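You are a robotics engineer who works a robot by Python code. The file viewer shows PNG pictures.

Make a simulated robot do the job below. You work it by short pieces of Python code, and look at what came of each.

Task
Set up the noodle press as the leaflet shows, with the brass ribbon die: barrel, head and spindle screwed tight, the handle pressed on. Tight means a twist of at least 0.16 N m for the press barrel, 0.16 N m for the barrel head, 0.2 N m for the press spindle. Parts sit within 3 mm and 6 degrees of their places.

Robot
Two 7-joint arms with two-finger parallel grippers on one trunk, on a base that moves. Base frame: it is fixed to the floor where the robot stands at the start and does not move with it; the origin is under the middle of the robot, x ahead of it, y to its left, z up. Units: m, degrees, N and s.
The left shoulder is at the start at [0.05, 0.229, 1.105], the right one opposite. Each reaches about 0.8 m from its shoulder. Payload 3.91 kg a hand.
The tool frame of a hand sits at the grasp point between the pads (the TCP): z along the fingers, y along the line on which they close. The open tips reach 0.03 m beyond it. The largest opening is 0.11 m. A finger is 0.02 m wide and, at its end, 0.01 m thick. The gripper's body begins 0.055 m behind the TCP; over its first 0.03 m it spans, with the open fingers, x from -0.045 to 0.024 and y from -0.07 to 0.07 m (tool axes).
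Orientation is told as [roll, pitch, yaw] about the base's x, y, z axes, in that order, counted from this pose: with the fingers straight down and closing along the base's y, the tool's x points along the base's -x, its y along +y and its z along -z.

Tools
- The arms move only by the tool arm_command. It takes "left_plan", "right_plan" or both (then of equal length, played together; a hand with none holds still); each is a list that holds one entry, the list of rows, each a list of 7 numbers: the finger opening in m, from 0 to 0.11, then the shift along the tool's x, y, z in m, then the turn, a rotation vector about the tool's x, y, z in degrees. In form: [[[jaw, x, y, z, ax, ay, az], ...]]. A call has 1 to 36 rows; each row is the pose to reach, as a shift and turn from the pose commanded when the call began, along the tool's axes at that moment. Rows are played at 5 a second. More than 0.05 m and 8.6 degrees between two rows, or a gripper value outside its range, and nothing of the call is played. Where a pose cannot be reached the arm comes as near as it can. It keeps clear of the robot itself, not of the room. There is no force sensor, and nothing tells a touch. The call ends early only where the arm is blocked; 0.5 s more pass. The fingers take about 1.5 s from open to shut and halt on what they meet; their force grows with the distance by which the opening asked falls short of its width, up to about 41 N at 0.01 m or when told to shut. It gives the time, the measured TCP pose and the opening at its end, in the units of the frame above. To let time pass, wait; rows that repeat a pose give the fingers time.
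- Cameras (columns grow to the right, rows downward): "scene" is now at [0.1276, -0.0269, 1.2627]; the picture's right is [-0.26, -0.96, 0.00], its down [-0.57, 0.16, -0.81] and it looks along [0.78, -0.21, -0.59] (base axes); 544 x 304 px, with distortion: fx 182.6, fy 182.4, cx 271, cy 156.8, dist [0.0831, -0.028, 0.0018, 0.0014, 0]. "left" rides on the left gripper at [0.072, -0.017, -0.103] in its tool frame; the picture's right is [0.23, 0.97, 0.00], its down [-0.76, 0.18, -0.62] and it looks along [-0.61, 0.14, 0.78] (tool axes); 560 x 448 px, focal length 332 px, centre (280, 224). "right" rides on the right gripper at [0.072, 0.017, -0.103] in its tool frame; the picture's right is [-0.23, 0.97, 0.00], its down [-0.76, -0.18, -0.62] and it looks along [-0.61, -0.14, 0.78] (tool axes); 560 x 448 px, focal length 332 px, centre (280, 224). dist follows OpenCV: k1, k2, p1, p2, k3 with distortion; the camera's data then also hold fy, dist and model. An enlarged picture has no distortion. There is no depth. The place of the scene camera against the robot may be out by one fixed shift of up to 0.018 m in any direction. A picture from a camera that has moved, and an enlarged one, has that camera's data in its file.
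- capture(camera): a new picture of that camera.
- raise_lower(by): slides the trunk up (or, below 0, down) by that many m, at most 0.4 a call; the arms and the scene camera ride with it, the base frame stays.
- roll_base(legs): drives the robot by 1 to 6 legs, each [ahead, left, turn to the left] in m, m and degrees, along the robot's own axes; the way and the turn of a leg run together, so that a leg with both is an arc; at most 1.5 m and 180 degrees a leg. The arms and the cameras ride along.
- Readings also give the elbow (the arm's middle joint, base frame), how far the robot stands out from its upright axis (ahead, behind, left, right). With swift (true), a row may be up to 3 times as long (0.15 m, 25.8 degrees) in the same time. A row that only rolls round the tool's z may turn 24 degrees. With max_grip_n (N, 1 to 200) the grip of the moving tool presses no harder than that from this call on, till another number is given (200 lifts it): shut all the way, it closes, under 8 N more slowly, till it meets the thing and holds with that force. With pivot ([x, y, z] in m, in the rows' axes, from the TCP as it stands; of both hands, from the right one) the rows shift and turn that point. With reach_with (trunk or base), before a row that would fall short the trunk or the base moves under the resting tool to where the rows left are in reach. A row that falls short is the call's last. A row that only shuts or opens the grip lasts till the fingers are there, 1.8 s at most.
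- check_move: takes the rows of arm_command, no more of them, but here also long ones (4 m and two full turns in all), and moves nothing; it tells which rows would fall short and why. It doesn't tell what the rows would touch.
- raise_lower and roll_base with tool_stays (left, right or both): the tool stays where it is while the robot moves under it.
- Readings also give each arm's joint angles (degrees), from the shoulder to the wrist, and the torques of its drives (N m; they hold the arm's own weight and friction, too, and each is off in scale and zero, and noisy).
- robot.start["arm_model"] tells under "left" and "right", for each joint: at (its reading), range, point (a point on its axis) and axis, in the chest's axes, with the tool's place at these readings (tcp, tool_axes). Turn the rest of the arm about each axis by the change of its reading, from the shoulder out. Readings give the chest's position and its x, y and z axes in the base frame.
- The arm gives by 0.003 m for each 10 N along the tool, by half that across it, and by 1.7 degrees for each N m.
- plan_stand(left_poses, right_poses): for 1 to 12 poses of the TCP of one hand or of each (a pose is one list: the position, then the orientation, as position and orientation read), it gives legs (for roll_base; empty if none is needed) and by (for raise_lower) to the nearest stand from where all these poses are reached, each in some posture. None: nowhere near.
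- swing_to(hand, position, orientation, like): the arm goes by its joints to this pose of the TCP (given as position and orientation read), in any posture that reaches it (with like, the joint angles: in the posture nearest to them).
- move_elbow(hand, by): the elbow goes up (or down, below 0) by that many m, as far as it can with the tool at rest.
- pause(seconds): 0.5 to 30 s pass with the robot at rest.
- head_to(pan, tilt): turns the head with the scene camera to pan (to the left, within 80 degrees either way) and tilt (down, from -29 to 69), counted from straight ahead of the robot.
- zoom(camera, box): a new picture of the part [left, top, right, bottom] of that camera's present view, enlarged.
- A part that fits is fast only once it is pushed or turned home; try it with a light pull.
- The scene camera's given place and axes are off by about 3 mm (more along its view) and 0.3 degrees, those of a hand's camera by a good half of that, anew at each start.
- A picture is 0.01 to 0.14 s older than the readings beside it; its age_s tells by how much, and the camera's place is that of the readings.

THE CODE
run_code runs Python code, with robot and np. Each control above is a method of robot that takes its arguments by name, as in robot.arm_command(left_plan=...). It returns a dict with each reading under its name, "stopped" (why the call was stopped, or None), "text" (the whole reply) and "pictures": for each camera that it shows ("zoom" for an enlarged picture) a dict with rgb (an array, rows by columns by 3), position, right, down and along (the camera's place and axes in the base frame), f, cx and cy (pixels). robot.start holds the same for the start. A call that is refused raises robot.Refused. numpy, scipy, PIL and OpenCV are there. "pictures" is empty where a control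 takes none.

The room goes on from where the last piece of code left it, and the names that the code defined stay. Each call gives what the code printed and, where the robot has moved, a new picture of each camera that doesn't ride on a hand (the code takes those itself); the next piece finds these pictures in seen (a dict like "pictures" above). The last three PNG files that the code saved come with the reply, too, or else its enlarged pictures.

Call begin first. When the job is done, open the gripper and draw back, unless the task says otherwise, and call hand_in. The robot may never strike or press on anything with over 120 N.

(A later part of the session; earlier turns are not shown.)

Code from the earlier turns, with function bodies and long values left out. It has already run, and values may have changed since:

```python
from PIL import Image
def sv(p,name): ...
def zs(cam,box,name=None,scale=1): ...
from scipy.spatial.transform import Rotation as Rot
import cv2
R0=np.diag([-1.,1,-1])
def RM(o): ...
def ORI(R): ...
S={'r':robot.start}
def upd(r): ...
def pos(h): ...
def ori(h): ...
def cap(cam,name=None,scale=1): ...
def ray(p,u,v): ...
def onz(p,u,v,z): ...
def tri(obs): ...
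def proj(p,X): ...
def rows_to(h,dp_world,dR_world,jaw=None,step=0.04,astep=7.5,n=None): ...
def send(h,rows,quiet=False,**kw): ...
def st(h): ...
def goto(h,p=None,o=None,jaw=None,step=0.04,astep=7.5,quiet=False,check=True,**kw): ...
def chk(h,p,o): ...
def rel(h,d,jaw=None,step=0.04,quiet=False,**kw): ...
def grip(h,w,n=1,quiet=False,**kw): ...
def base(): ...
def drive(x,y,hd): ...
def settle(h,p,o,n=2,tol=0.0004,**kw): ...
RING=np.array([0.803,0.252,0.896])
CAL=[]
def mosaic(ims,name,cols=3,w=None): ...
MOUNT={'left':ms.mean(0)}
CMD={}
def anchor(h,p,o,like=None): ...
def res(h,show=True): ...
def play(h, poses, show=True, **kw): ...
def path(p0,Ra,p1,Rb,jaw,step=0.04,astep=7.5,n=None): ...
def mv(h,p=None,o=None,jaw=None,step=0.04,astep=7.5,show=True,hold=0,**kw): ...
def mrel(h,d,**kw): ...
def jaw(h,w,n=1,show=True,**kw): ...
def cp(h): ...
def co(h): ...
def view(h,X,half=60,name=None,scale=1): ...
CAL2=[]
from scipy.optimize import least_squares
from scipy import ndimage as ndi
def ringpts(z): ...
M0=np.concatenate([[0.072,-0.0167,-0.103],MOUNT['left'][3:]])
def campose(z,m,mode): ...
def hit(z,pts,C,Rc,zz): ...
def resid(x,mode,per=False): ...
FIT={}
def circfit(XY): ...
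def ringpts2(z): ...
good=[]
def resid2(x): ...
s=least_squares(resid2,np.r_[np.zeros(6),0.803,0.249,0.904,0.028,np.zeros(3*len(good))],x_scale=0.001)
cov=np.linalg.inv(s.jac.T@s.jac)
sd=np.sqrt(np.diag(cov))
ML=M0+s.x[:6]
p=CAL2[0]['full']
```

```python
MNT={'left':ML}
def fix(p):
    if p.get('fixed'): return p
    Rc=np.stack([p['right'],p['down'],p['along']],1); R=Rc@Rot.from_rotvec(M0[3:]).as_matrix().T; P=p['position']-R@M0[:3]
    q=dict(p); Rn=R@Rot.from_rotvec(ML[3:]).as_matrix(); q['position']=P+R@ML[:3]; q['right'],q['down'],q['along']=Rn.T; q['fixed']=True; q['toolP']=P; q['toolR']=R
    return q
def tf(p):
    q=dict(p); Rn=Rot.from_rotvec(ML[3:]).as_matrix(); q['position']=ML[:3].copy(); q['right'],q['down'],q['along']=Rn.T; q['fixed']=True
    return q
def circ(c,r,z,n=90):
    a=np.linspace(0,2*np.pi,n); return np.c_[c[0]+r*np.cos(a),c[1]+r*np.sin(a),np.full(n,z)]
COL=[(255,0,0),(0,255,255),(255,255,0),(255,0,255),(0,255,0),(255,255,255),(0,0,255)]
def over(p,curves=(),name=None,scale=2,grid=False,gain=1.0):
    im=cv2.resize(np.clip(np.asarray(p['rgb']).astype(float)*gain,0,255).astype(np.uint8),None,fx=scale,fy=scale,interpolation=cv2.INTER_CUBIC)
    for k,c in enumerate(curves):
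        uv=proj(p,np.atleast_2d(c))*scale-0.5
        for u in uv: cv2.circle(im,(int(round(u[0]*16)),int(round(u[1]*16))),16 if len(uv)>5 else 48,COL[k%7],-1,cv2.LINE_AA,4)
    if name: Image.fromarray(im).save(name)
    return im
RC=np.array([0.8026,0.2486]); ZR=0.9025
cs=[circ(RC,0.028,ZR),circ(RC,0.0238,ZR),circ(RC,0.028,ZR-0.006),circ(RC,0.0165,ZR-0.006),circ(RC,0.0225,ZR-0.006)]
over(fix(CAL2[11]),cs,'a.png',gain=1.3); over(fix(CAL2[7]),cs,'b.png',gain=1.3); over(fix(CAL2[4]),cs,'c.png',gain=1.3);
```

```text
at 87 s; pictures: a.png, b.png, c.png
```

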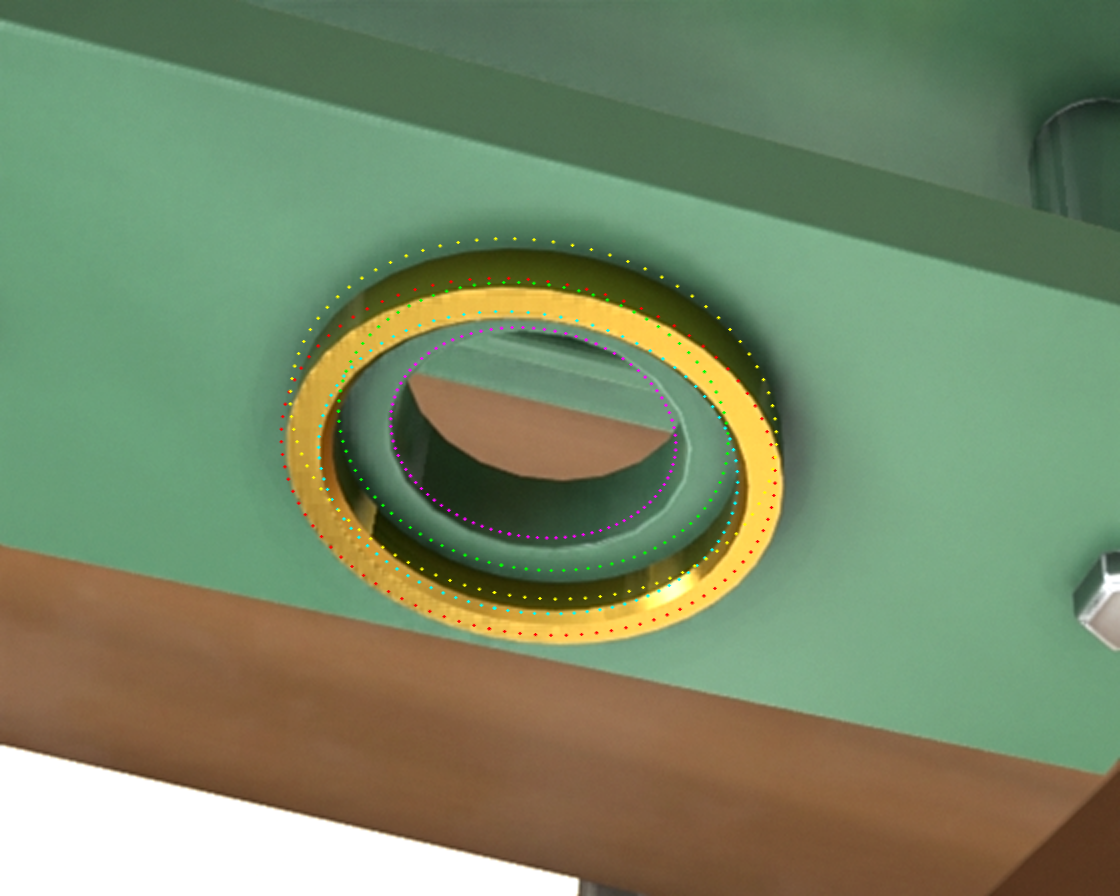

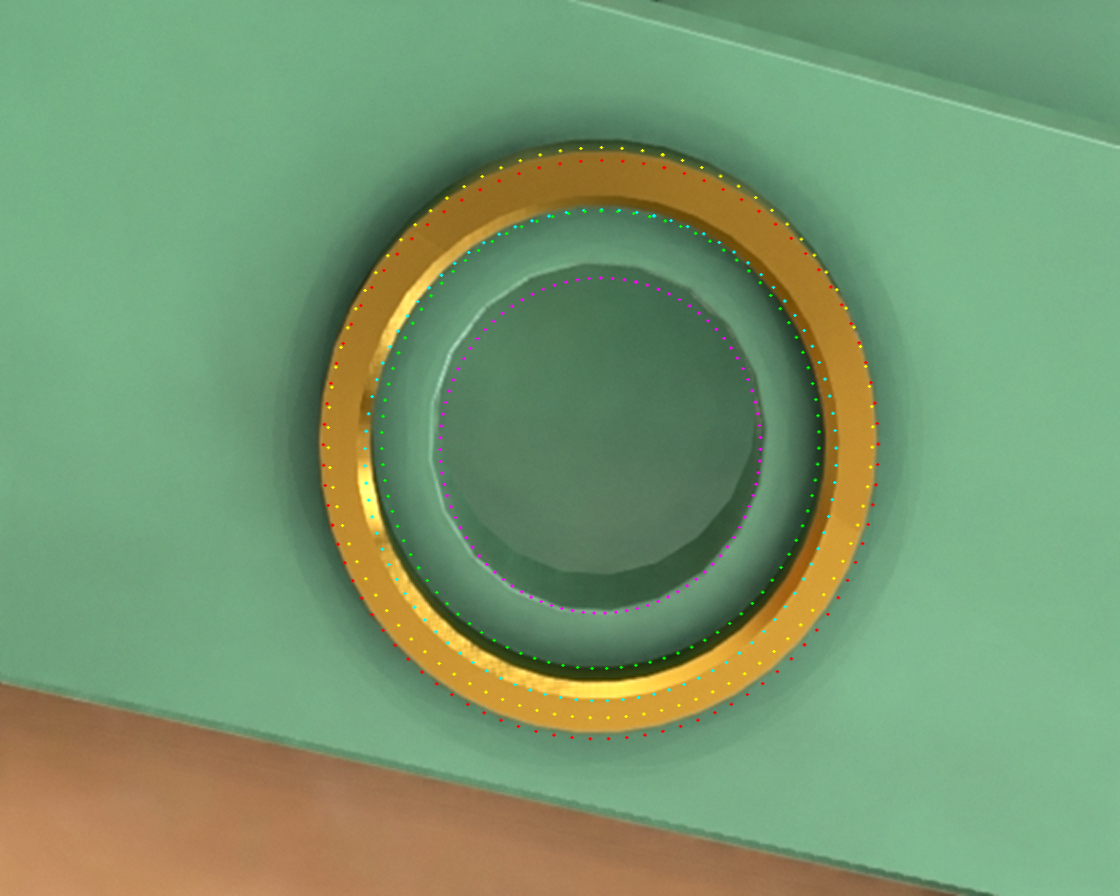

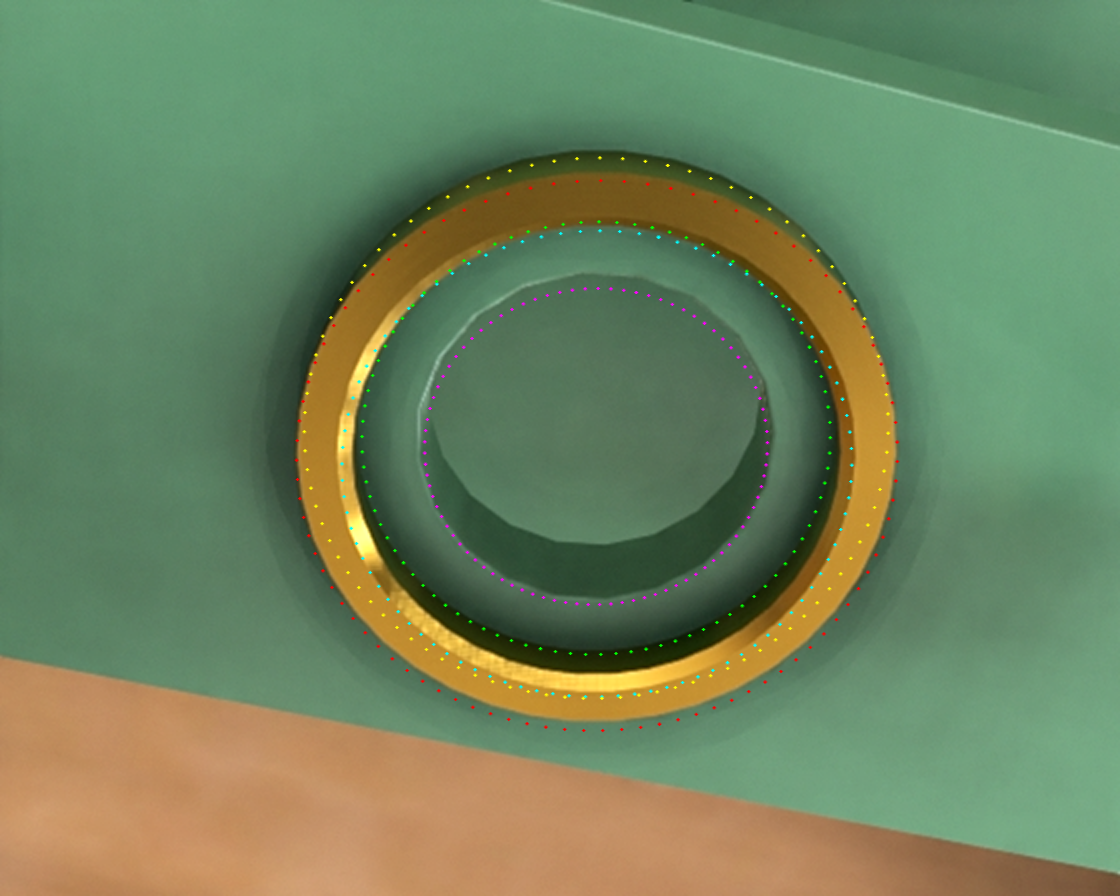

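```python
def r2b(p):
    b=base(); c,s=np.cos(np.radians(b[2])),np.sin(np.radians(b[2]))
    return np.array([b[0]+c*p[0]-s*p[1],b[1]+s*p[0]+c*p[1],p[2]])
def reanchor(h):
    o=ori(h).copy()
    if abs(o[0])<1 and abs(o[1])<1: o[0]=o[1]=0
    anchor(h,pos(h),o)
mv('left',[0.56,0.27,1.08],[0,0,0])
r=drive(0.17,0.10,-5.1)
r=drive(0.09,-0.68,-5.1); print(r['text'])
reanchor('left')
upd(robot.head_to(pan=15,tilt=45))
```

```text
left t 89.0 cmd [0.56 0.27 1.08] [-0.  0.  0.] err mm [-1.7 -0.8 -1.4] deg [ 0.2 -0.1  0.2] w 0.1102 q [103.3, 58.1, -91.5, 131.6, -78.4, 92.8, -100.9] tq [9.05, -0.3, 5.73, -0.62, 0.32, 0.09, 0.21]
base [ 0.1717  0.0978 -5.2   ] None t 90.2 out [0.376, 0.295, 0.54, 0.582]
base [ 0.0919 -0.6767 -4.    ] None t 97.6 out [0.376, 0.295, 0.54, 0.582]
t: 97.6
left_position: [0.4377, -0.5026, 1.0796]
left_orientation: [0.2, 0.0, 1.4]
left_width: 0.1102
left_joint angles: [103.2, 58.0, -91.5, 131.4, -78.3, 92.8, -101.0]
left_joint torques: [9.97, 0.09, 5.87, -0.32, 0.22, 0.04, 0.27]
left_elbow: [0.3577, -0.2149, 1.2504]
right_position: [0.3823, -1.0641, 1.2497]
right_orientation: [0.0, -0.1, -4.0]
right_width: 0.11
right_joint angles: [-1.5, 112.8, 33.1, 111.8, -55.7, 107.7, -145.6]
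right_joint torques: [3.97, 7.83, 5.79, -2.46, -0.07, 0.02, 0.03]
right_elbow: [0.1315, -1.1931, 1.338]
trunk travel left (down, up): [-0.429, 0.074]
robot x, y, heading: [0.0919, -0.6767, -4.0]
stands out: [0.376, 0.295, 0.54, 0.582]
chest position: [0.0956, -0.6792, 1.2102]
chest axes: [[0.9975, -0.0712, 0.0], [0.0712, 0.9975, 0.0002], [0.0, -0.0002, 1.0]]
head pan, tilt: [9.9, 40.1]
left t 98.4 cmd [ 0.4377 -0.5026  1.0796] [0.  0.  1.4] err mm [ 0.1 -0.8 -0.1] deg [ 0.1  0.  -0. ] w 0.1102 q [106.0, 58.0, -93.5, 131.4, -76.9, 92.0, -101.2] tq [9.91, -1.07, 5.93, -0.97, 0.38, 0.14, 0.18]
at 99 s; pictures: scene
```

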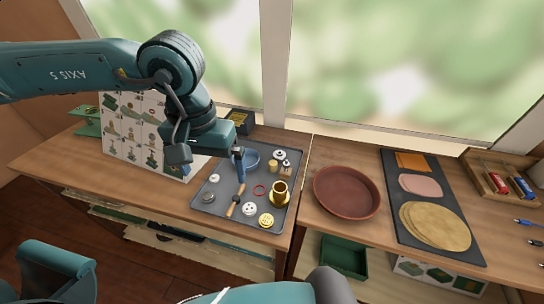

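```python
def full(h='left'):
    p=cap(h); p['tp']=pos(h); p['to']=ori(h); p['cmd']=(CMD[h][0].copy(),CMD[h][1].copy()); return fix(p)
T=[]
for P in ([0.50,-0.52,1.04],[0.58,-0.55,1.04],[0.66,-0.52,1.04]):
    mv('left',P,[0,0,0],hold=1); T.append(full())
for k,n in enumerate('abc'): over(T[k],[],n+'.png')
print(S['r']['chest position'])
```

```text
left t 100.6 cmd [ 0.5  -0.52  1.04] [0. 0. 0.] err mm [ 0.6 -0.8  0. ] deg [ 0.1  0.1 -0.2] w 0.1102 q [99.1, 50.3, -96.2, 118.1, -84.4, 88.2, -108.6] tq [11.05, -0.03, 6.73, -0.08, 0.34, 0.1, 0.25]
left t 101.8 cmd [ 0.58 -0.55  1.04] [0. 0. 0.] err mm [ 1.5 -0.1  0.9] deg [ 0.1  0.2 -0.2] w 0.1102 q [97.2, 38.8, -95.9, 97.4, -84.5, 88.1, -117.9] tq [13.85, 0.32, 7.0, 0.14, 0.12, 0.01, 0.38]
left t 102.9 cmd [ 0.66 -0.52  1.04] [0. 0. 0.] err mm [-0.3  1.  -1. ] deg [ 0.1  0.2 -0.2] w 0.1102 q [95.5, 34.0, -95.4, 76.5, -84.9, 89.1, -133.9] tq [16.85, 0.45, 5.93, 0.48, 0.22, -0.06, 0.3]
[0.0957, -0.6781, 1.2095]
at 103 s; pictures: scene, a.png, b.png, c.png
```

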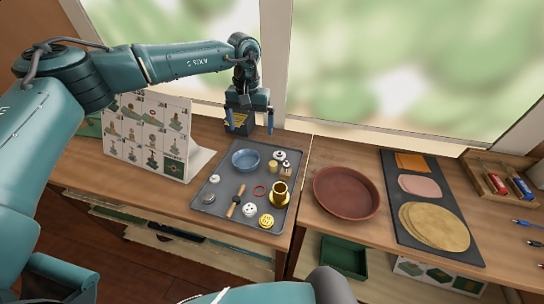

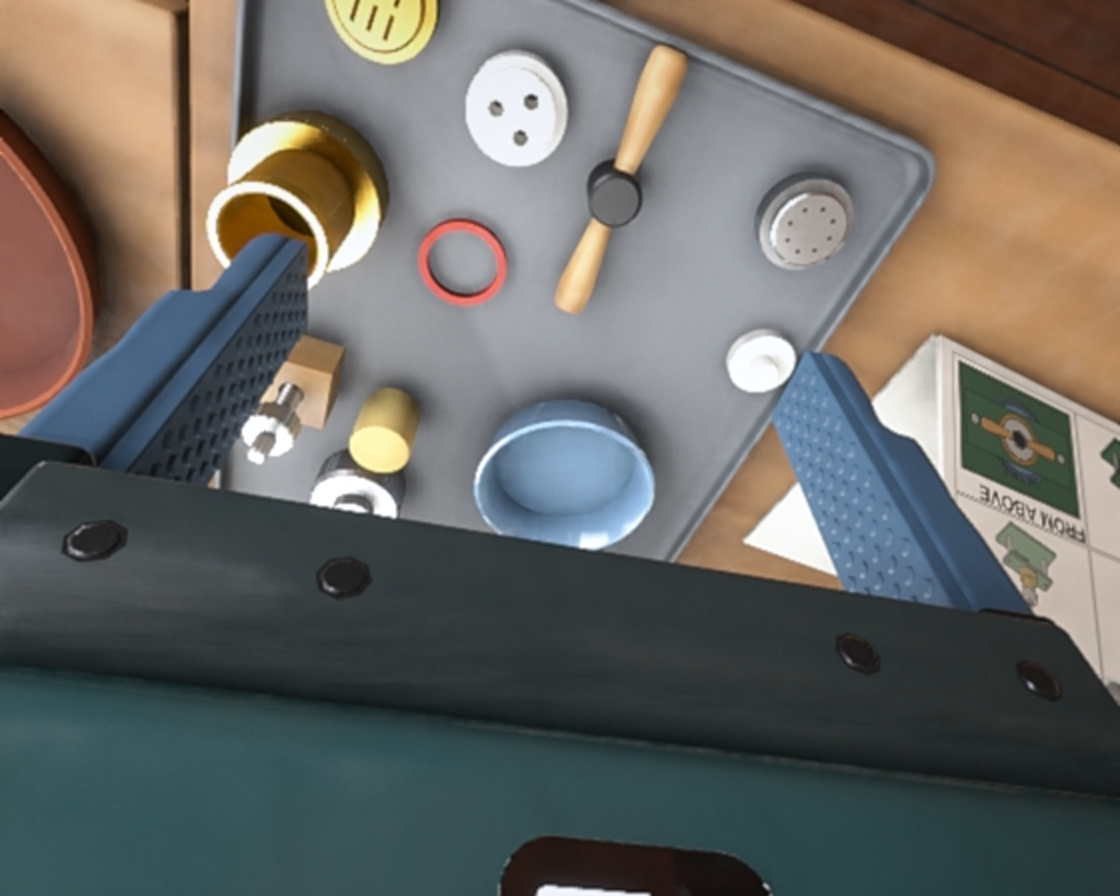

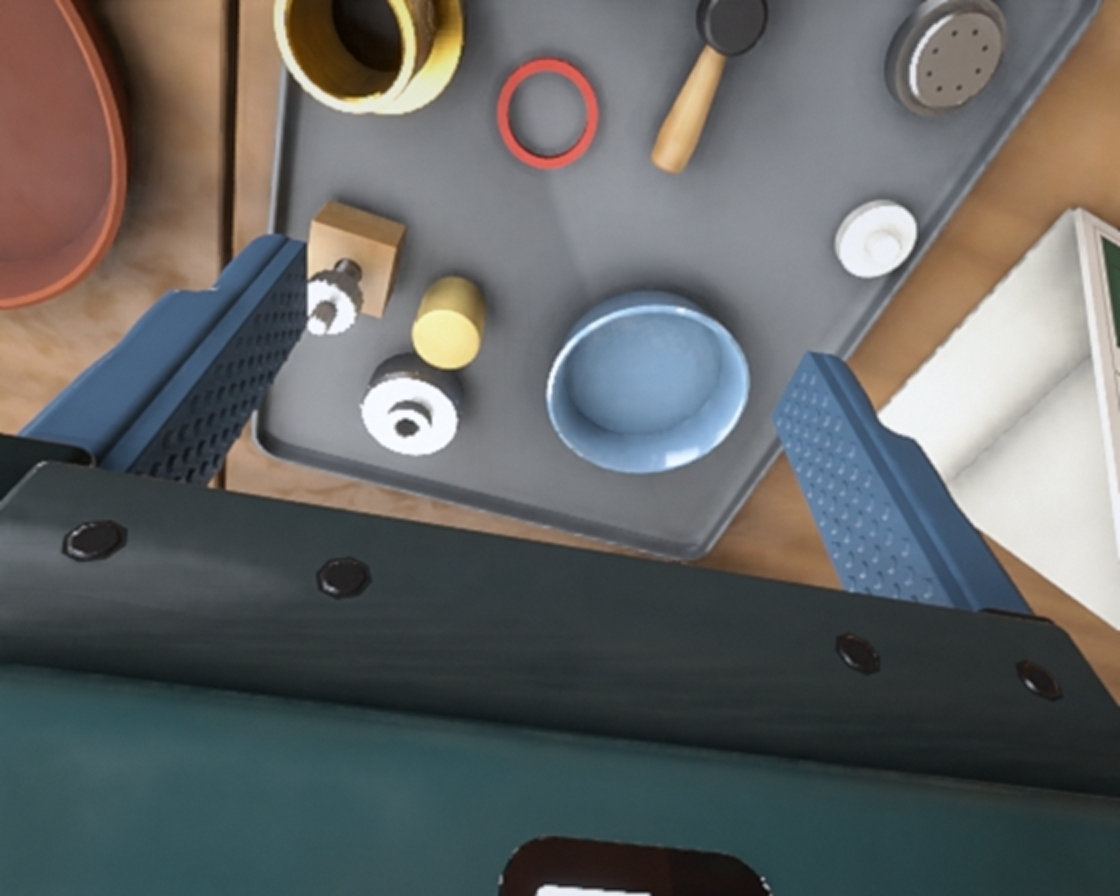

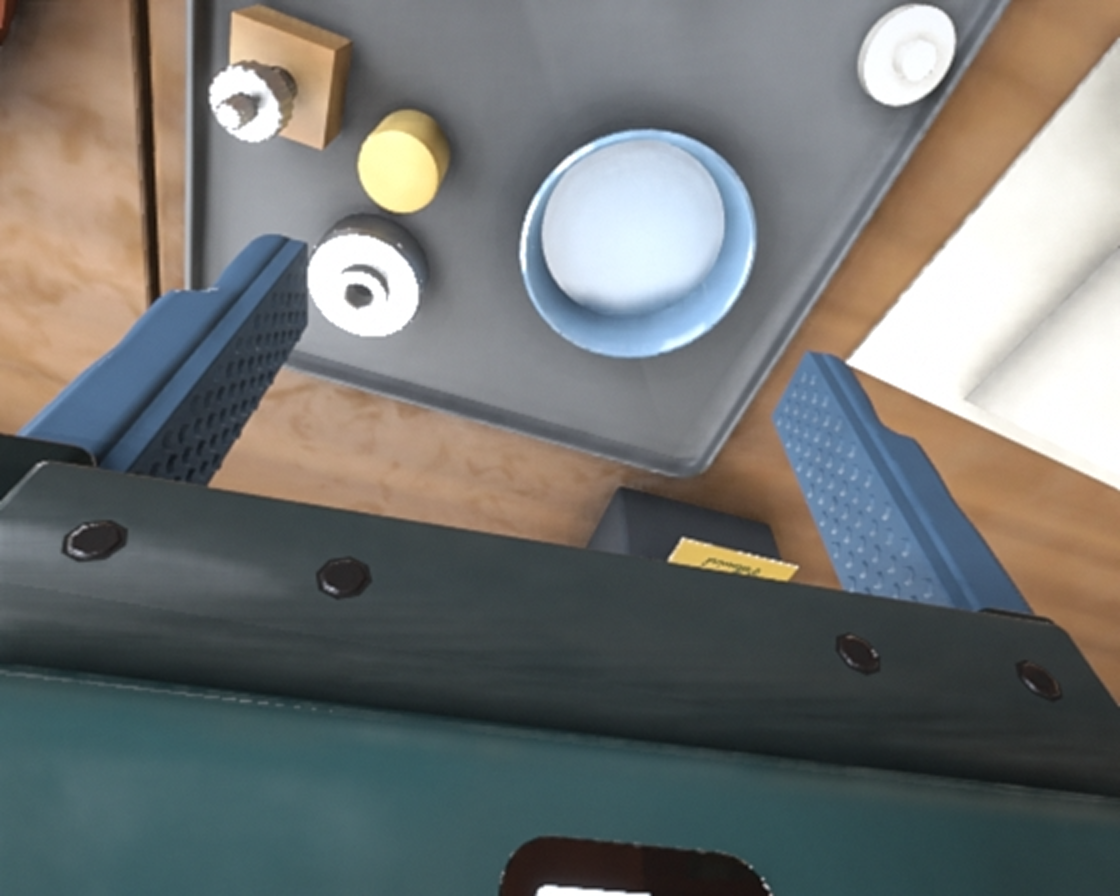

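```python
def t2(*obs): 
    X,e=tri([(p,u/2,v/2) for p,u,v in obs]); return X.round(4),e
print('gasket',t2((T[0],463,262),(T[1],548,113)))
print('dough',t2((T[0],380,447),(T[1],447,338),(T[2],399,171)))
print('head',t2((T[1],407,427),(T[2],358,294)))
print('spindle',t2((T[0],256,457),(T[1],316,327),(T[2],228,117)))
print('piston',t2((T[0],766,370),(T[1],884,246),(T[2],915,60)))
print('bowl',t2((T[0],565,482),(T[1],648,387),(T[2],638,242)))
print('hub',t2((T[0],616,200),(T[1],735,22)))
print('barrel',t2((T[0],268,238),(T[1],346,33)))
print('trayBL',t2((T[1],697,559),(T[2],697,474)))
print('die',onz(T[0],384/2,8/2,0.825))
mv('left',[0.47,-0.60,0.99],[0,0,0],hold=1)
D0=onz(T[0],384/2,8/2,0.825)
d1=fix(view('left',D0,70,'a.png',2)); over(d1['full'],[],'b.png')
mv('left',[0.40,-0.60,0.93],[0,0,0],hold=1)
d2=fix(view('left',D0,70,'c.png',2));
```

```text
gasket (array([ 0.5757, -0.5563,  0.8192]), [0.0003, 0.0003])
dough (array([ 0.685 , -0.5856,  0.8448]), [0.0005, 0.0008, 0.0004])
head (array([ 0.7509, -0.6016,  0.8383]), [0.0003, 0.0003])
spindle (array([ 0.6649, -0.6372,  0.8915]), [0.0006, 0.0009, 0.0004])
piston (array([ 0.5982, -0.3807,  0.823 ]), [0.0008, 0.0015, 0.0008])
bowl (array([ 0.6956, -0.474 ,  0.8356]), [0.0005, 0.0004, 0.0003])
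hub (array([ 0.5242, -0.4911,  0.8324]), [0.0004, 0.0004])
barrel (array([ 0.5532, -0.6289,  0.8861]), [0.0003, 0.0003])
trayBL (array([ 0.8438, -0.3864,  0.8143]), [0.0003, 0.0003])
die [ 0.4746 -0.6009  0.825 ]
left t 104.6 cmd [ 0.47 -0.6   0.99] [0. 0. 0.] err mm [-1.   0.8  2.7] deg [ 0.1  0.1 -0.1] w 0.1102 q [93.5, 36.7, -98.7, 119.6, -90.7, 83.1, -93.3] tq [11.46, 0.76, 6.5, 0.17, 0.33, 0.05, 0.2]
left t 105.6 cmd [ 0.4  -0.6   0.93] [0. 0. 0.] err mm [1.7 0.2 1.2] deg [ 0.1  0.1 -0.2] w 0.1102 q [85.8, 35.4, -106.0, 129.9, -104.5, 78.4, -79.7] tq [11.85, 1.06, 5.8, 2.3, 0.33, 0.07, 0.21]
at 106 s; pictures: scene, a.png, b.png, c.png
```

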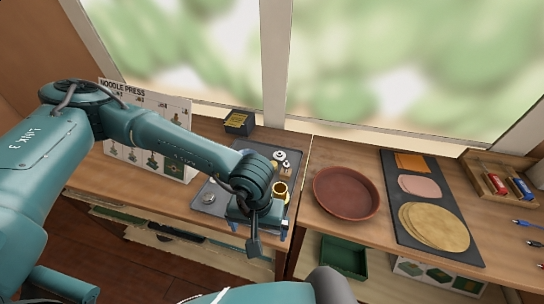

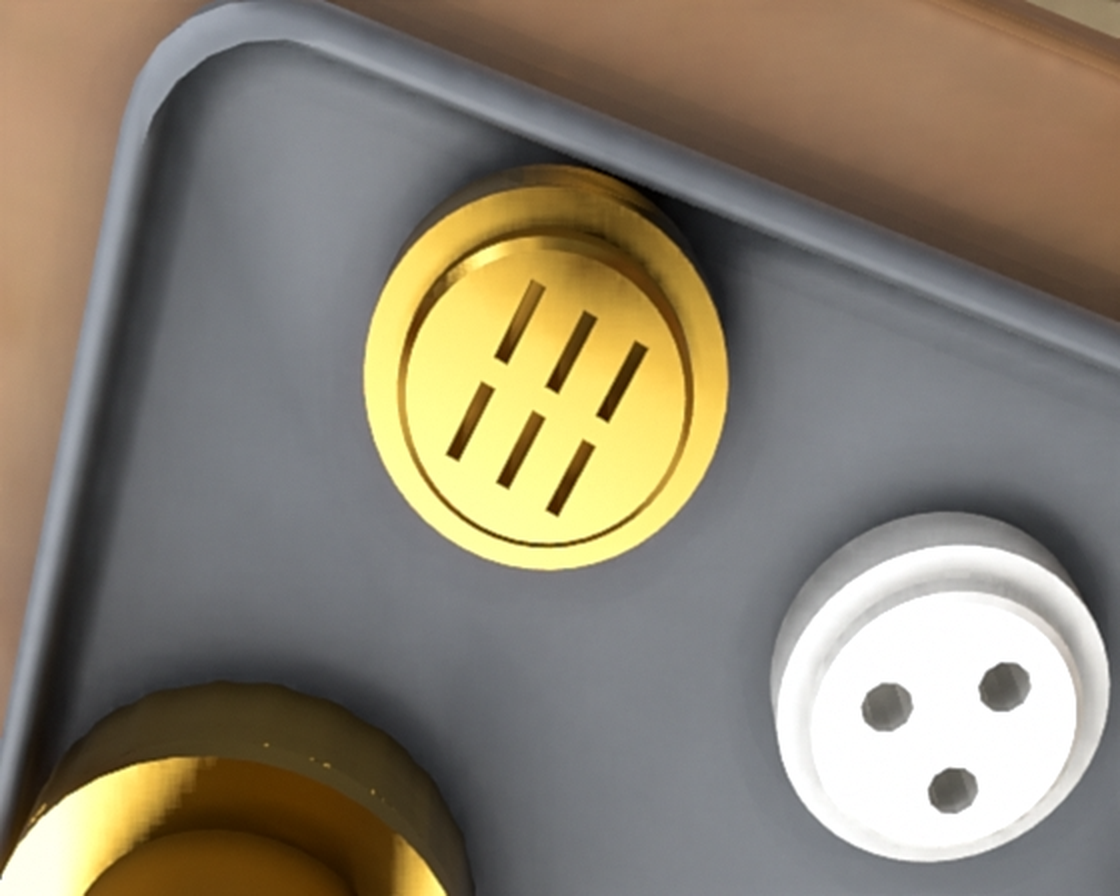

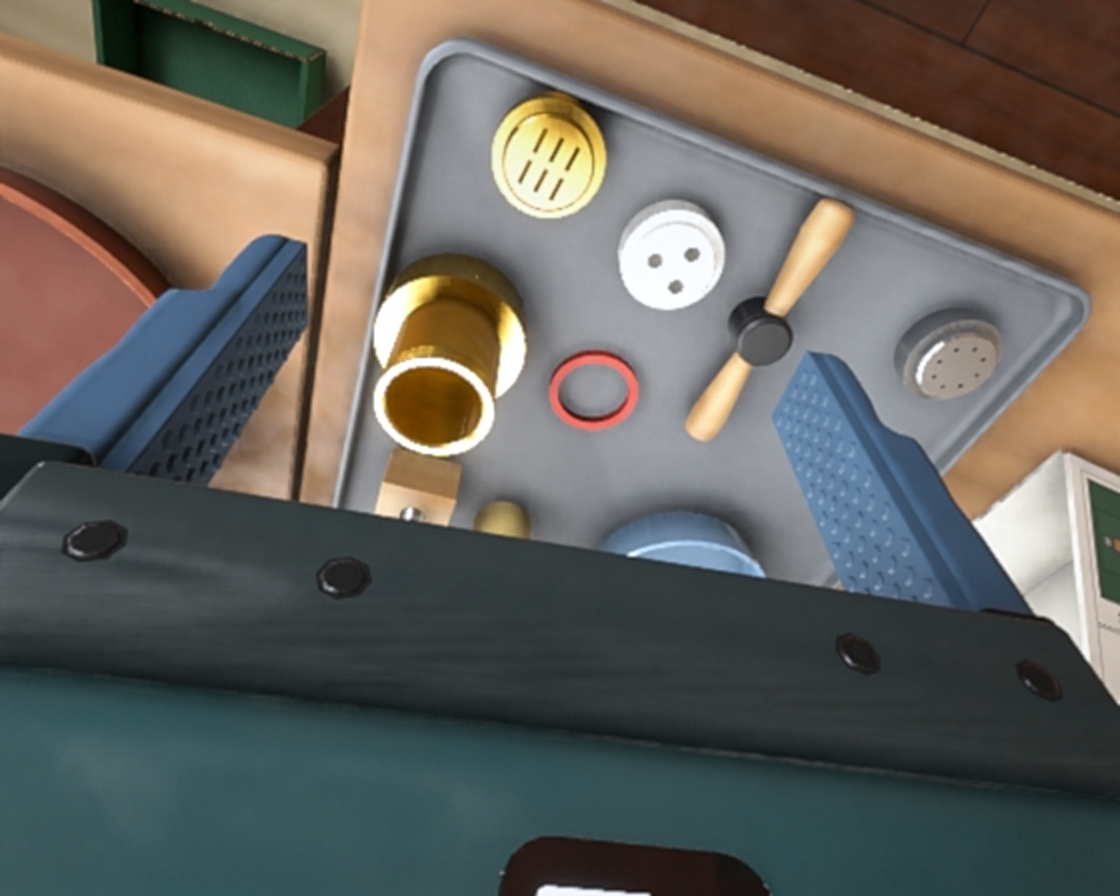

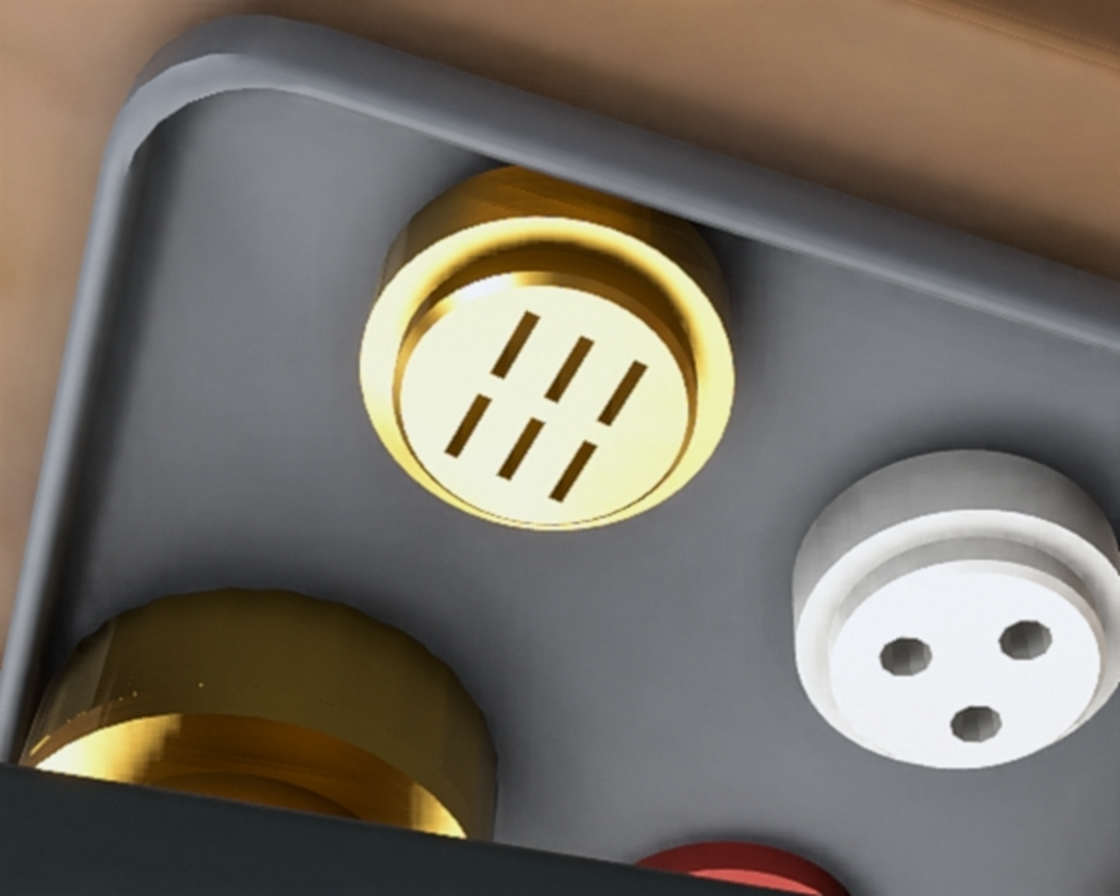

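```python
def h2(p,pts,z):
    pts=np.atleast_2d(np.array(pts,float))/2
    return np.array([onz(p,u,v,z) for u,v in pts])
def cfit(p,pts,z):
    q,e=circfit(h2(p,pts,z)[:,:2]); return q.round(4),round(e,2)
def rz(p,uv,c,r):
    # height at which the ray of pixel uv (2x) meets the cylinder (c,r): both solutions
    o,d=ray(p,uv[0]/2,uv[1]/2); a=d[:2]@d[:2]; w=o[:2]-np.array(c[:2]); b=2*w@d[:2]; cc=w@w-r*r; D=b*b-4*a*cc
    if D<0: return None
    return [round(float(o[2]+d[2]*(-b+s*np.sqrt(D))/(2*a)),4) for s in (-1,1)]
X,e=t2((d1,547,401),(d2,546,410)); print(X,e)
print('slot dir',h2(d1,[(538,283),(453,460),(641,345),(554,514)],X[2]))
print('top',cfit(d2,[(401,400),(546,286),(690,412),(548,523)],X[2]))
for z in (0.816,0.818,0.820,0.822):
    print(z,cfit(d2,[(360,368),(735,380),(546,215),(548,531)],z),cfit(d1,[(364,372),(728,375),(546,570)],z))
Xw,e=t2((d1,887,707),(d2,905,656)); Xw2,e2=t2((d1,1004,686),(d2,1024,639));Xw3,e3=t2((d1,953,790),(d2,975,724)); W=(Xw+Xw2+Xw3)/3; print('white',W,e,e2,e3)
print(rz(d2,(963,510),W,0.022),rz(d2,(965,450),W,0.022),rz(d2,(966,537),W,0.0175))
print('rim',t2((d1,270,40),(d2,245,52)))
```

```text
[ 0.4701 -0.604   0.8261] [0.0003, 0.0003]
slot dir [[ 0.4575 -0.6082  0.8261]
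 [ 0.4796 -0.6142  0.8261]
 [ 0.4614 -0.5948  0.8261]
 [ 0.4832 -0.6006  0.8261]]
top (array([ 0.4701, -0.6037,  0.017 ]), np.float64(0.08))
0.816 (array([ 0.4729, -0.6035,  0.0231]), np.float64(0.08)) (array([ 0.4715, -0.6043,  0.0228]), np.float64(0.0))
0.818 (array([ 0.4715, -0.6037,  0.0229]), np.float64(0.08)) (array([ 0.4709, -0.6044,  0.0227]), np.float64(0.0))
0.82 (array([ 0.4702, -0.6038,  0.0227]), np.float64(0.08)) (array([ 0.4704, -0.6045,  0.0225]), np.float64(0.0))
0.822 (array([ 0.4689, -0.6039,  0.0224]), np.float64(0.08)) (array([ 0.4699, -0.6046,  0.0224]), np.float64(0.0))
white [ 0.4989 -0.5428  0.8259] [0.0003, 0.0003] [0.0003, 0.0003] [0.0003, 0.0003]
[0.8196, 0.7628] [0.8066, 0.7472] [0.8194, 0.7756]
rim (array([ 0.4434, -0.6448,  0.8046]), [0.0004, 0.0004])
at 106 s; pictures: none, as the robot has not moved
```

```python
def edgefit(p,c,circs,search=(14,7,4),free='xy',arcs=None,tool=False,maxres=None):
    # circs: list of (r,z[,a0,a1]); angles in degrees measured from the direction centre->camera. free: subset of 'xy','xyz','xyr'
    im=cv2.GaussianBlur(np.asarray(p['rgb']).astype(np.float32),(0,0),1.0)
    x=np.array([c[0],c[1],0.0,0.0]); C=np.array(p['position'])
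    for sr in search:
        obs=[]
        for ci in circs:
            r,z=ci[:2]; a0,a1=(ci[2],ci[3]) if len(ci)>2 else (0,360)
            b=np.arctan2(C[1]-x[1],C[0]-x[0]); a=b+np.radians(np.arange(a0,a1,3.0))
            def P(rr): return np.c_[x[0]+rr*np.cos(a),x[1]+rr*np.sin(a),np.full(len(a),z+x[2])]
            uv=proj(p,P(r+x[3])); n=proj(p,P(r+x[3]+1e-4))-uv; n/=np.linalg.norm(n,axis=1)[:,None]
            t=np.arange(-sr,sr+0.01,0.25)
            for q,m in zip(uv,n):
                L=q[None]+t[:,None]*m[None]-0.5
                if L.min()<1 or L[:,0].max()>im.shape[1]-2 or L[:,1].max()>im.shape[0]-2: continue
                v=np.stack([ndi.map_coordinates(im[...,k],[L[:,1],L[:,0]],order=1) for k in range(3)],1)
                g=np.linalg.norm(np.gradient(ndi.gaussian_filter1d(v,2,axis=0),axis=0),axis=1)*np.exp(-0.5*(t/sr)**2)
                k=g.argmax()
                if g[k]>0.6 and 0<k<len(t)-1: obs.append((*(q+t[k]*m),r,z))
        obs=np.array(obs); Rc=np.stack([p['right'],p['down'],p['along']],1)
        d=np.c_[(obs[:,0]-p['cx'])/p['f'],(obs[:,1]-p['cy'])/p['f'],np.ones(len(obs))]@Rc.T
        idx=['xyzr'.index(k) for k in free]
        def f(y):
            w=x.copy(); w[idx]=y
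            X=C+d*((obs[:,3]+w[2]-C[2])/d[:,2])[:,None]
            return (np.linalg.norm(X[:,:2]-w[:2],axis=1)-obs[:,2]-w[3])*1000
        s=least_squares(f,x[idx],loss='cauchy',f_scale=0.15,x_scale=0.001); x[idx]=s.x
    return x,round(float(np.median(np.abs(s.fun))),3),round(float((np.abs(s.fun)<0.2).mean()),2)
def curves(x,circs): return [circ(x,ci[0]+x[3],ci[1]+x[2]) for ci in circs]
DIE=[(0.017,0.826),(0.0225,0.820,60,300)]
for d in (d1,d2): print(edgefit(d,[0.4702,-0.604],DIE[:1],free='xyr'),edgefit(d,[0.4702,-0.604],DIE[1:],free='xyr'))
mv('left',[0.44,-0.604,0.95],[0,0,10],jaw=0.058,show=False)
mv('left',[0.4702,-0.604,0.875],[0,0,10],step=0.02,hold=2)
d3=fix(view('left',[0.47,-0.604,0.826],80))
x,e,fr=edgefit(d3,[0.4702,-0.604],DIE); print(x,e,fr,'tool',d3['toolP'])
over(d3,curves(x,DIE),'a.png'); over(fix(d3['full']),[],'b.png');
```

```text
(array([ 0.4704, -0.6045,  0.    , -0.    ]), 0.017, 1.0) (array([ 0.4704, -0.6045,  0.    ,  0.    ]), 0.011, 1.0)
(array([ 0.4702, -0.6039,  0.    , -0.    ]), 0.033, 0.87) (array([ 0.4703, -0.6038,  0.    ,  0.    ]), 0.011, 1.0)
left t 108.0 cmd [ 0.4702 -0.604   0.875 ] [ 0.  0. 10.] err mm [0.2 0.  0.8] deg [-0.   0.2  0. ] w 0.0577 q [80.0, 33.1, -106.7, 112.4, -106.6, 73.2, -83.0] tq [11.99, 0.22, 6.29, 2.16, 0.22, -0.02, 0.29]
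[ 0.4711 -0.6042  0.      0.    ] 0.087 0.94 tool [ 0.4701 -0.6044  0.8758]
at 108 s; pictures: scene, a.png, b.png
```

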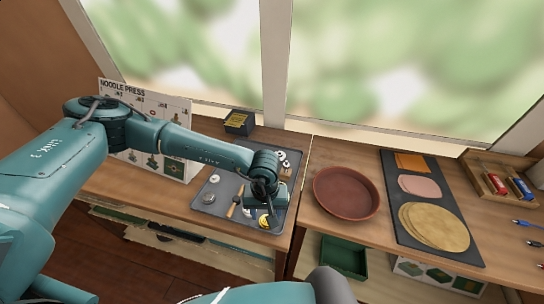

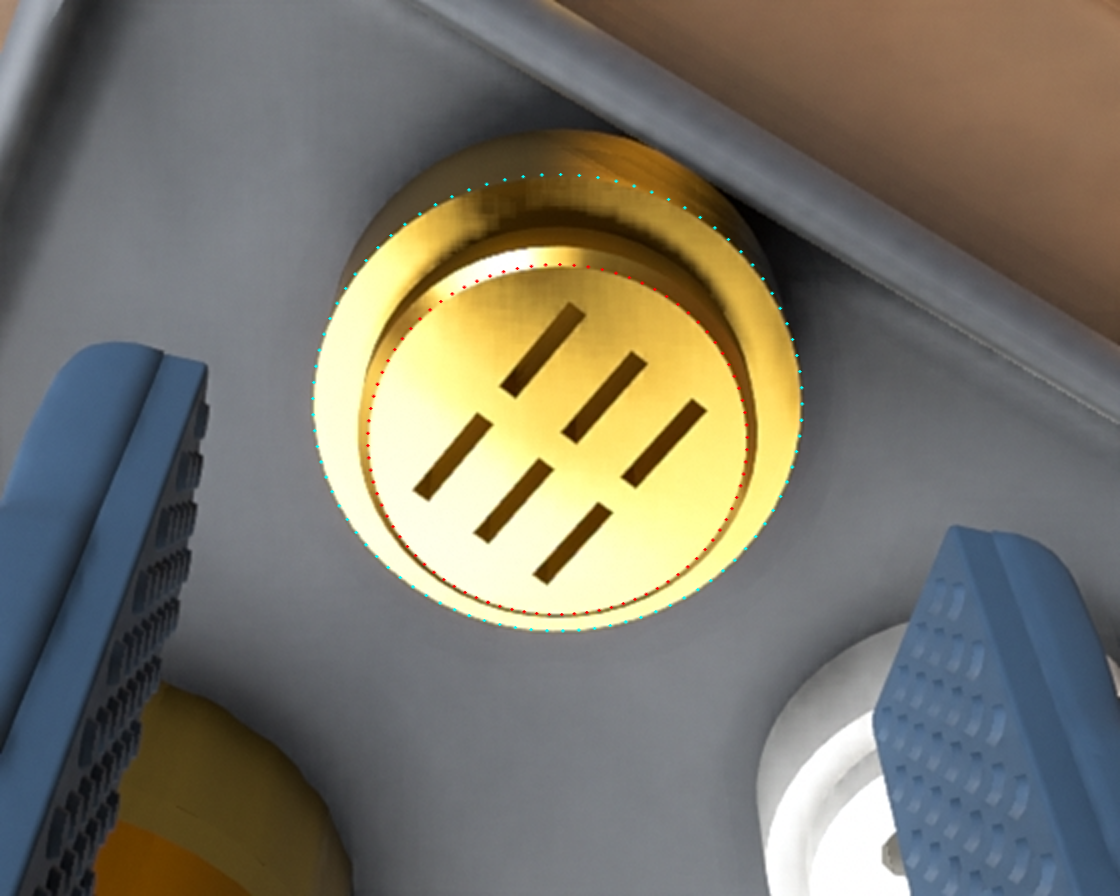

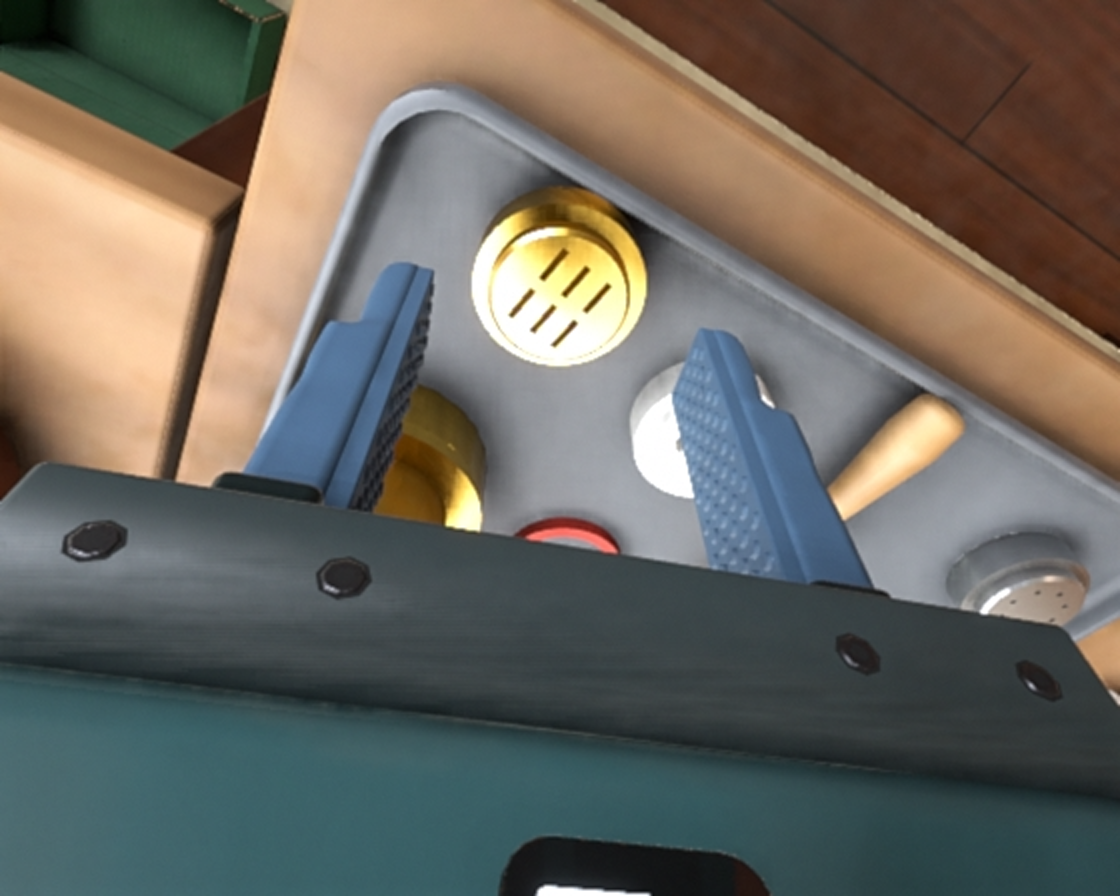

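```python
def loc(c,circs,half=80,name='a.png',free='xyz',search=(14,7,4),gain=1.0):
    z=fix(view('left',[c[0],c[1],circs[0][1]],half))
    x,e,fr=edgefit(z,c,circs,free=free,search=search)
    off=np.array([x[0],x[1],circs[0][1]+x[2]])-z['toolP']
    print('fit',x.round(4),e,fr,'| first circle from TCP (world mm)',(off*1000).round(1),'tool mm',(z['toolR'].T@off*1000).round(1))
    if name: over(z,curves(x,circs),name,gain=gain)
    S['z']=z
    return x,off
x,off=loc([0.4705,-0.604],DIE,name=None)
mrel('left',[off[0],off[1],0],show=False)
mv('left',[*cp('left')[:2],0.8435],step=0.01,hold=2)
x,off=loc([0.4705,-0.604],DIE,name='a.png')
```

```text
fit [ 0.4715 -0.604  -0.0009  0.    ] 0.007 0.99 | first circle from TCP (world mm) [  1.4   0.4 -50.6] tool mm [-1.5  0.  50.6]
left t 109.9 cmd [ 0.4716 -0.6036  0.8435] [ 0.  0. 10.] err mm [ 0.5 -0.9  0.2] deg [-0.   0.1 -0.1] w 0.0577 q [77.8, 31.6, -109.3, 109.1, -109.1, 69.9, -83.3] tq [12.34, 0.23, 6.75, 1.93, 0.21, 0.04, 0.28]
fit [ 0.4718 -0.6052 -0.0007  0.    ] 0.03 1.0 | first circle from TCP (world mm) [  0.1   1.3 -19.2] tool mm [-0.3  1.2 19.2]
at 110 s; pictures: scene, a.png
```

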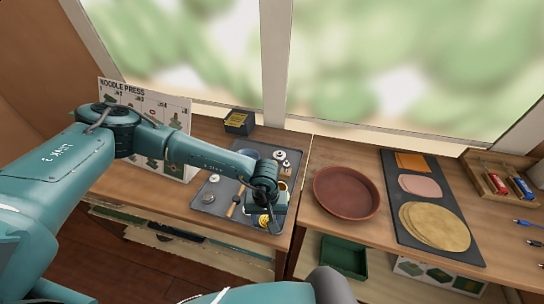

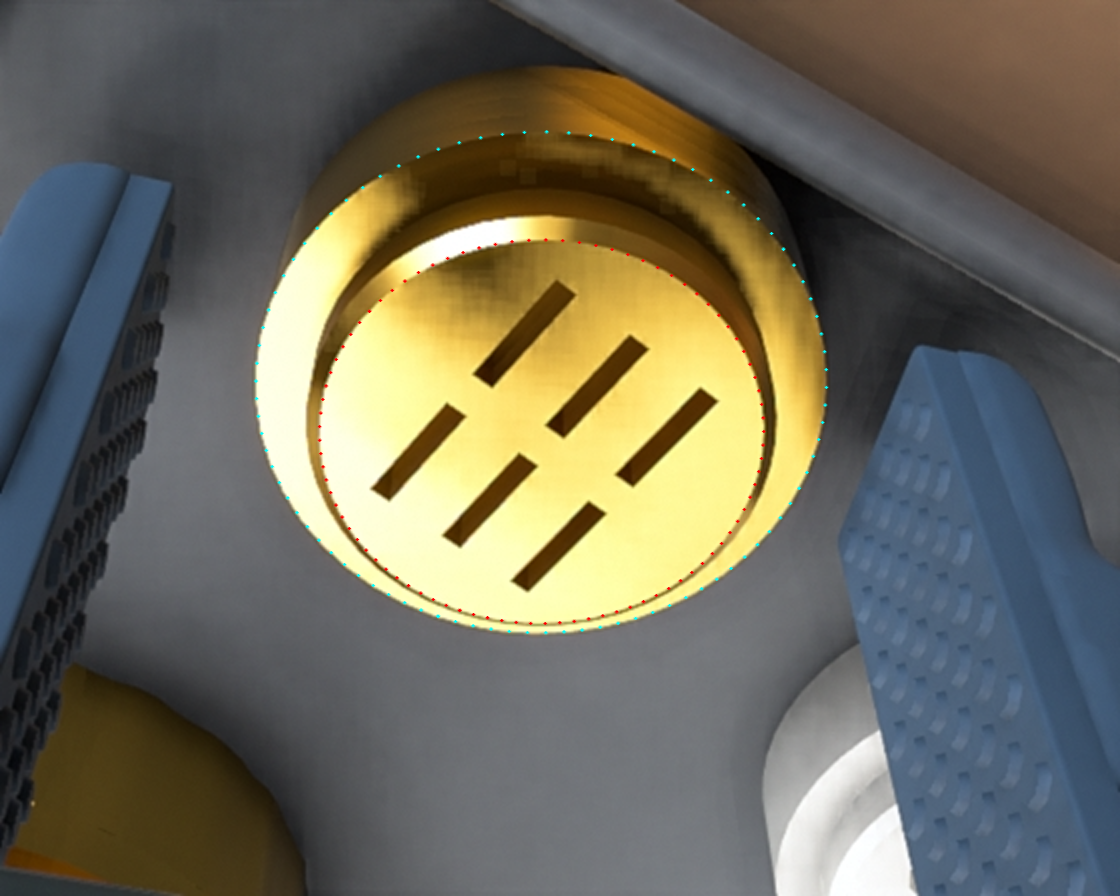

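```python
mrel('left',[0,0.001,-0.002],hold=1)
x,off=loc([0.4715,-0.6045],DIE,name=None)
jaw('left',0.0,max_grip_n=20)
x,off=loc([0.4715,-0.6045],DIE,name=None)
mrel('left',[0,0,0.10],step=0.02)
def inhand(circs,zt,name='a.png',half=80,free='xyz',c=(0,0),search=(14,7,4),gain=1.0):
    # fit in a frame fixed to the tool: x ahead (=-tool x), y = tool y, z up (=-tool z), origin TCP
    p=tw(cap('left')); u,v=proj(p,[c[0],c[1],zt]); hw=half*1.25
    z=tw(zs('left',[round(u-hw),round(max(0,v-half)),round(u+hw),round(max(0,v-half)+2*half)]))
    cs=[(ci[0],ci[1]-circs[0][1]+zt,*ci[2:]) for ci in circs]
    x,e,fr=edgefit(z,c,cs,free=free,search=search); print('in hand (mm, hand frame)',(np.array([x[0],x[1],zt+x[2],x[3]])*1000).round(2),e,fr)
    if name: over(z,curves(x,cs),name,gain=gain)
    S['z']=z
    return np.array([x[0],x[1],zt+x[2]])
def tw(p):
    q=dict(p); Rn=R0@Rot.from_rotvec(ML[3:]).as_matrix(); q['position']=R0@ML[:3]; q['right'],q['down'],q['along']=Rn.T; q['fixed']=True
    return q
IH=inhand(DIE,-0.017)
```

```text
left t 110.5 cmd [ 0.4716 -0.6026  0.8415] [ 0.  0. 10.] err mm [-0.  -0.8 -0.7] deg [-0.   0.1 -0.1] w 0.0577 q [77.5, 31.7, -109.5, 109.0, -109.4, 69.6, -83.4] tq [12.42, 1.03, 5.71, 2.16, 0.18, 0.02, 0.2]
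fit [ 0.4714 -0.6046 -0.0008  0.    ] 0.032 1.0 | first circle from TCP (world mm) [  0.1   0.2 -16.9] tool mm [-0.2  0.1 16.9]
left t 111.4 cmd [ 0.4716 -0.6026  0.8415] [ 0.  0. 10.] err mm [-0.  -0.8 -0.8] deg [ 0.1  0.1 -0.1] w 0.0443 q [77.5, 31.7, -109.5, 108.9, -109.4, 69.6, -83.4] tq [12.3, 0.15, 6.1, 2.13, 0.26, 0.07, 0.27]
fit [ 0.4713 -0.6045 -0.0007  0.    ] 0.036 0.98 | first circle from TCP (world mm) [  0.1   0.2 -16.7] tool mm [-0.2  0.2 16.7]
left t 112.8 cmd [ 0.4716 -0.6026  0.9415] [ 0.  0. 10.] err mm [ 0.2  1.  -0.2] deg [-0.   0.2 -0.1] w 0.0443 q [87.4, 35.3, -102.3, 117.1, -98.1, 78.8, -83.2] tq [13.86, -0.2, 7.67, 1.07, 0.36, 0.14, 0.25]
in hand (mm, hand frame) [  0.18   0.13 -16.61   0.  ] 0.047 0.97
at 113 s; pictures: scene, a.png
```

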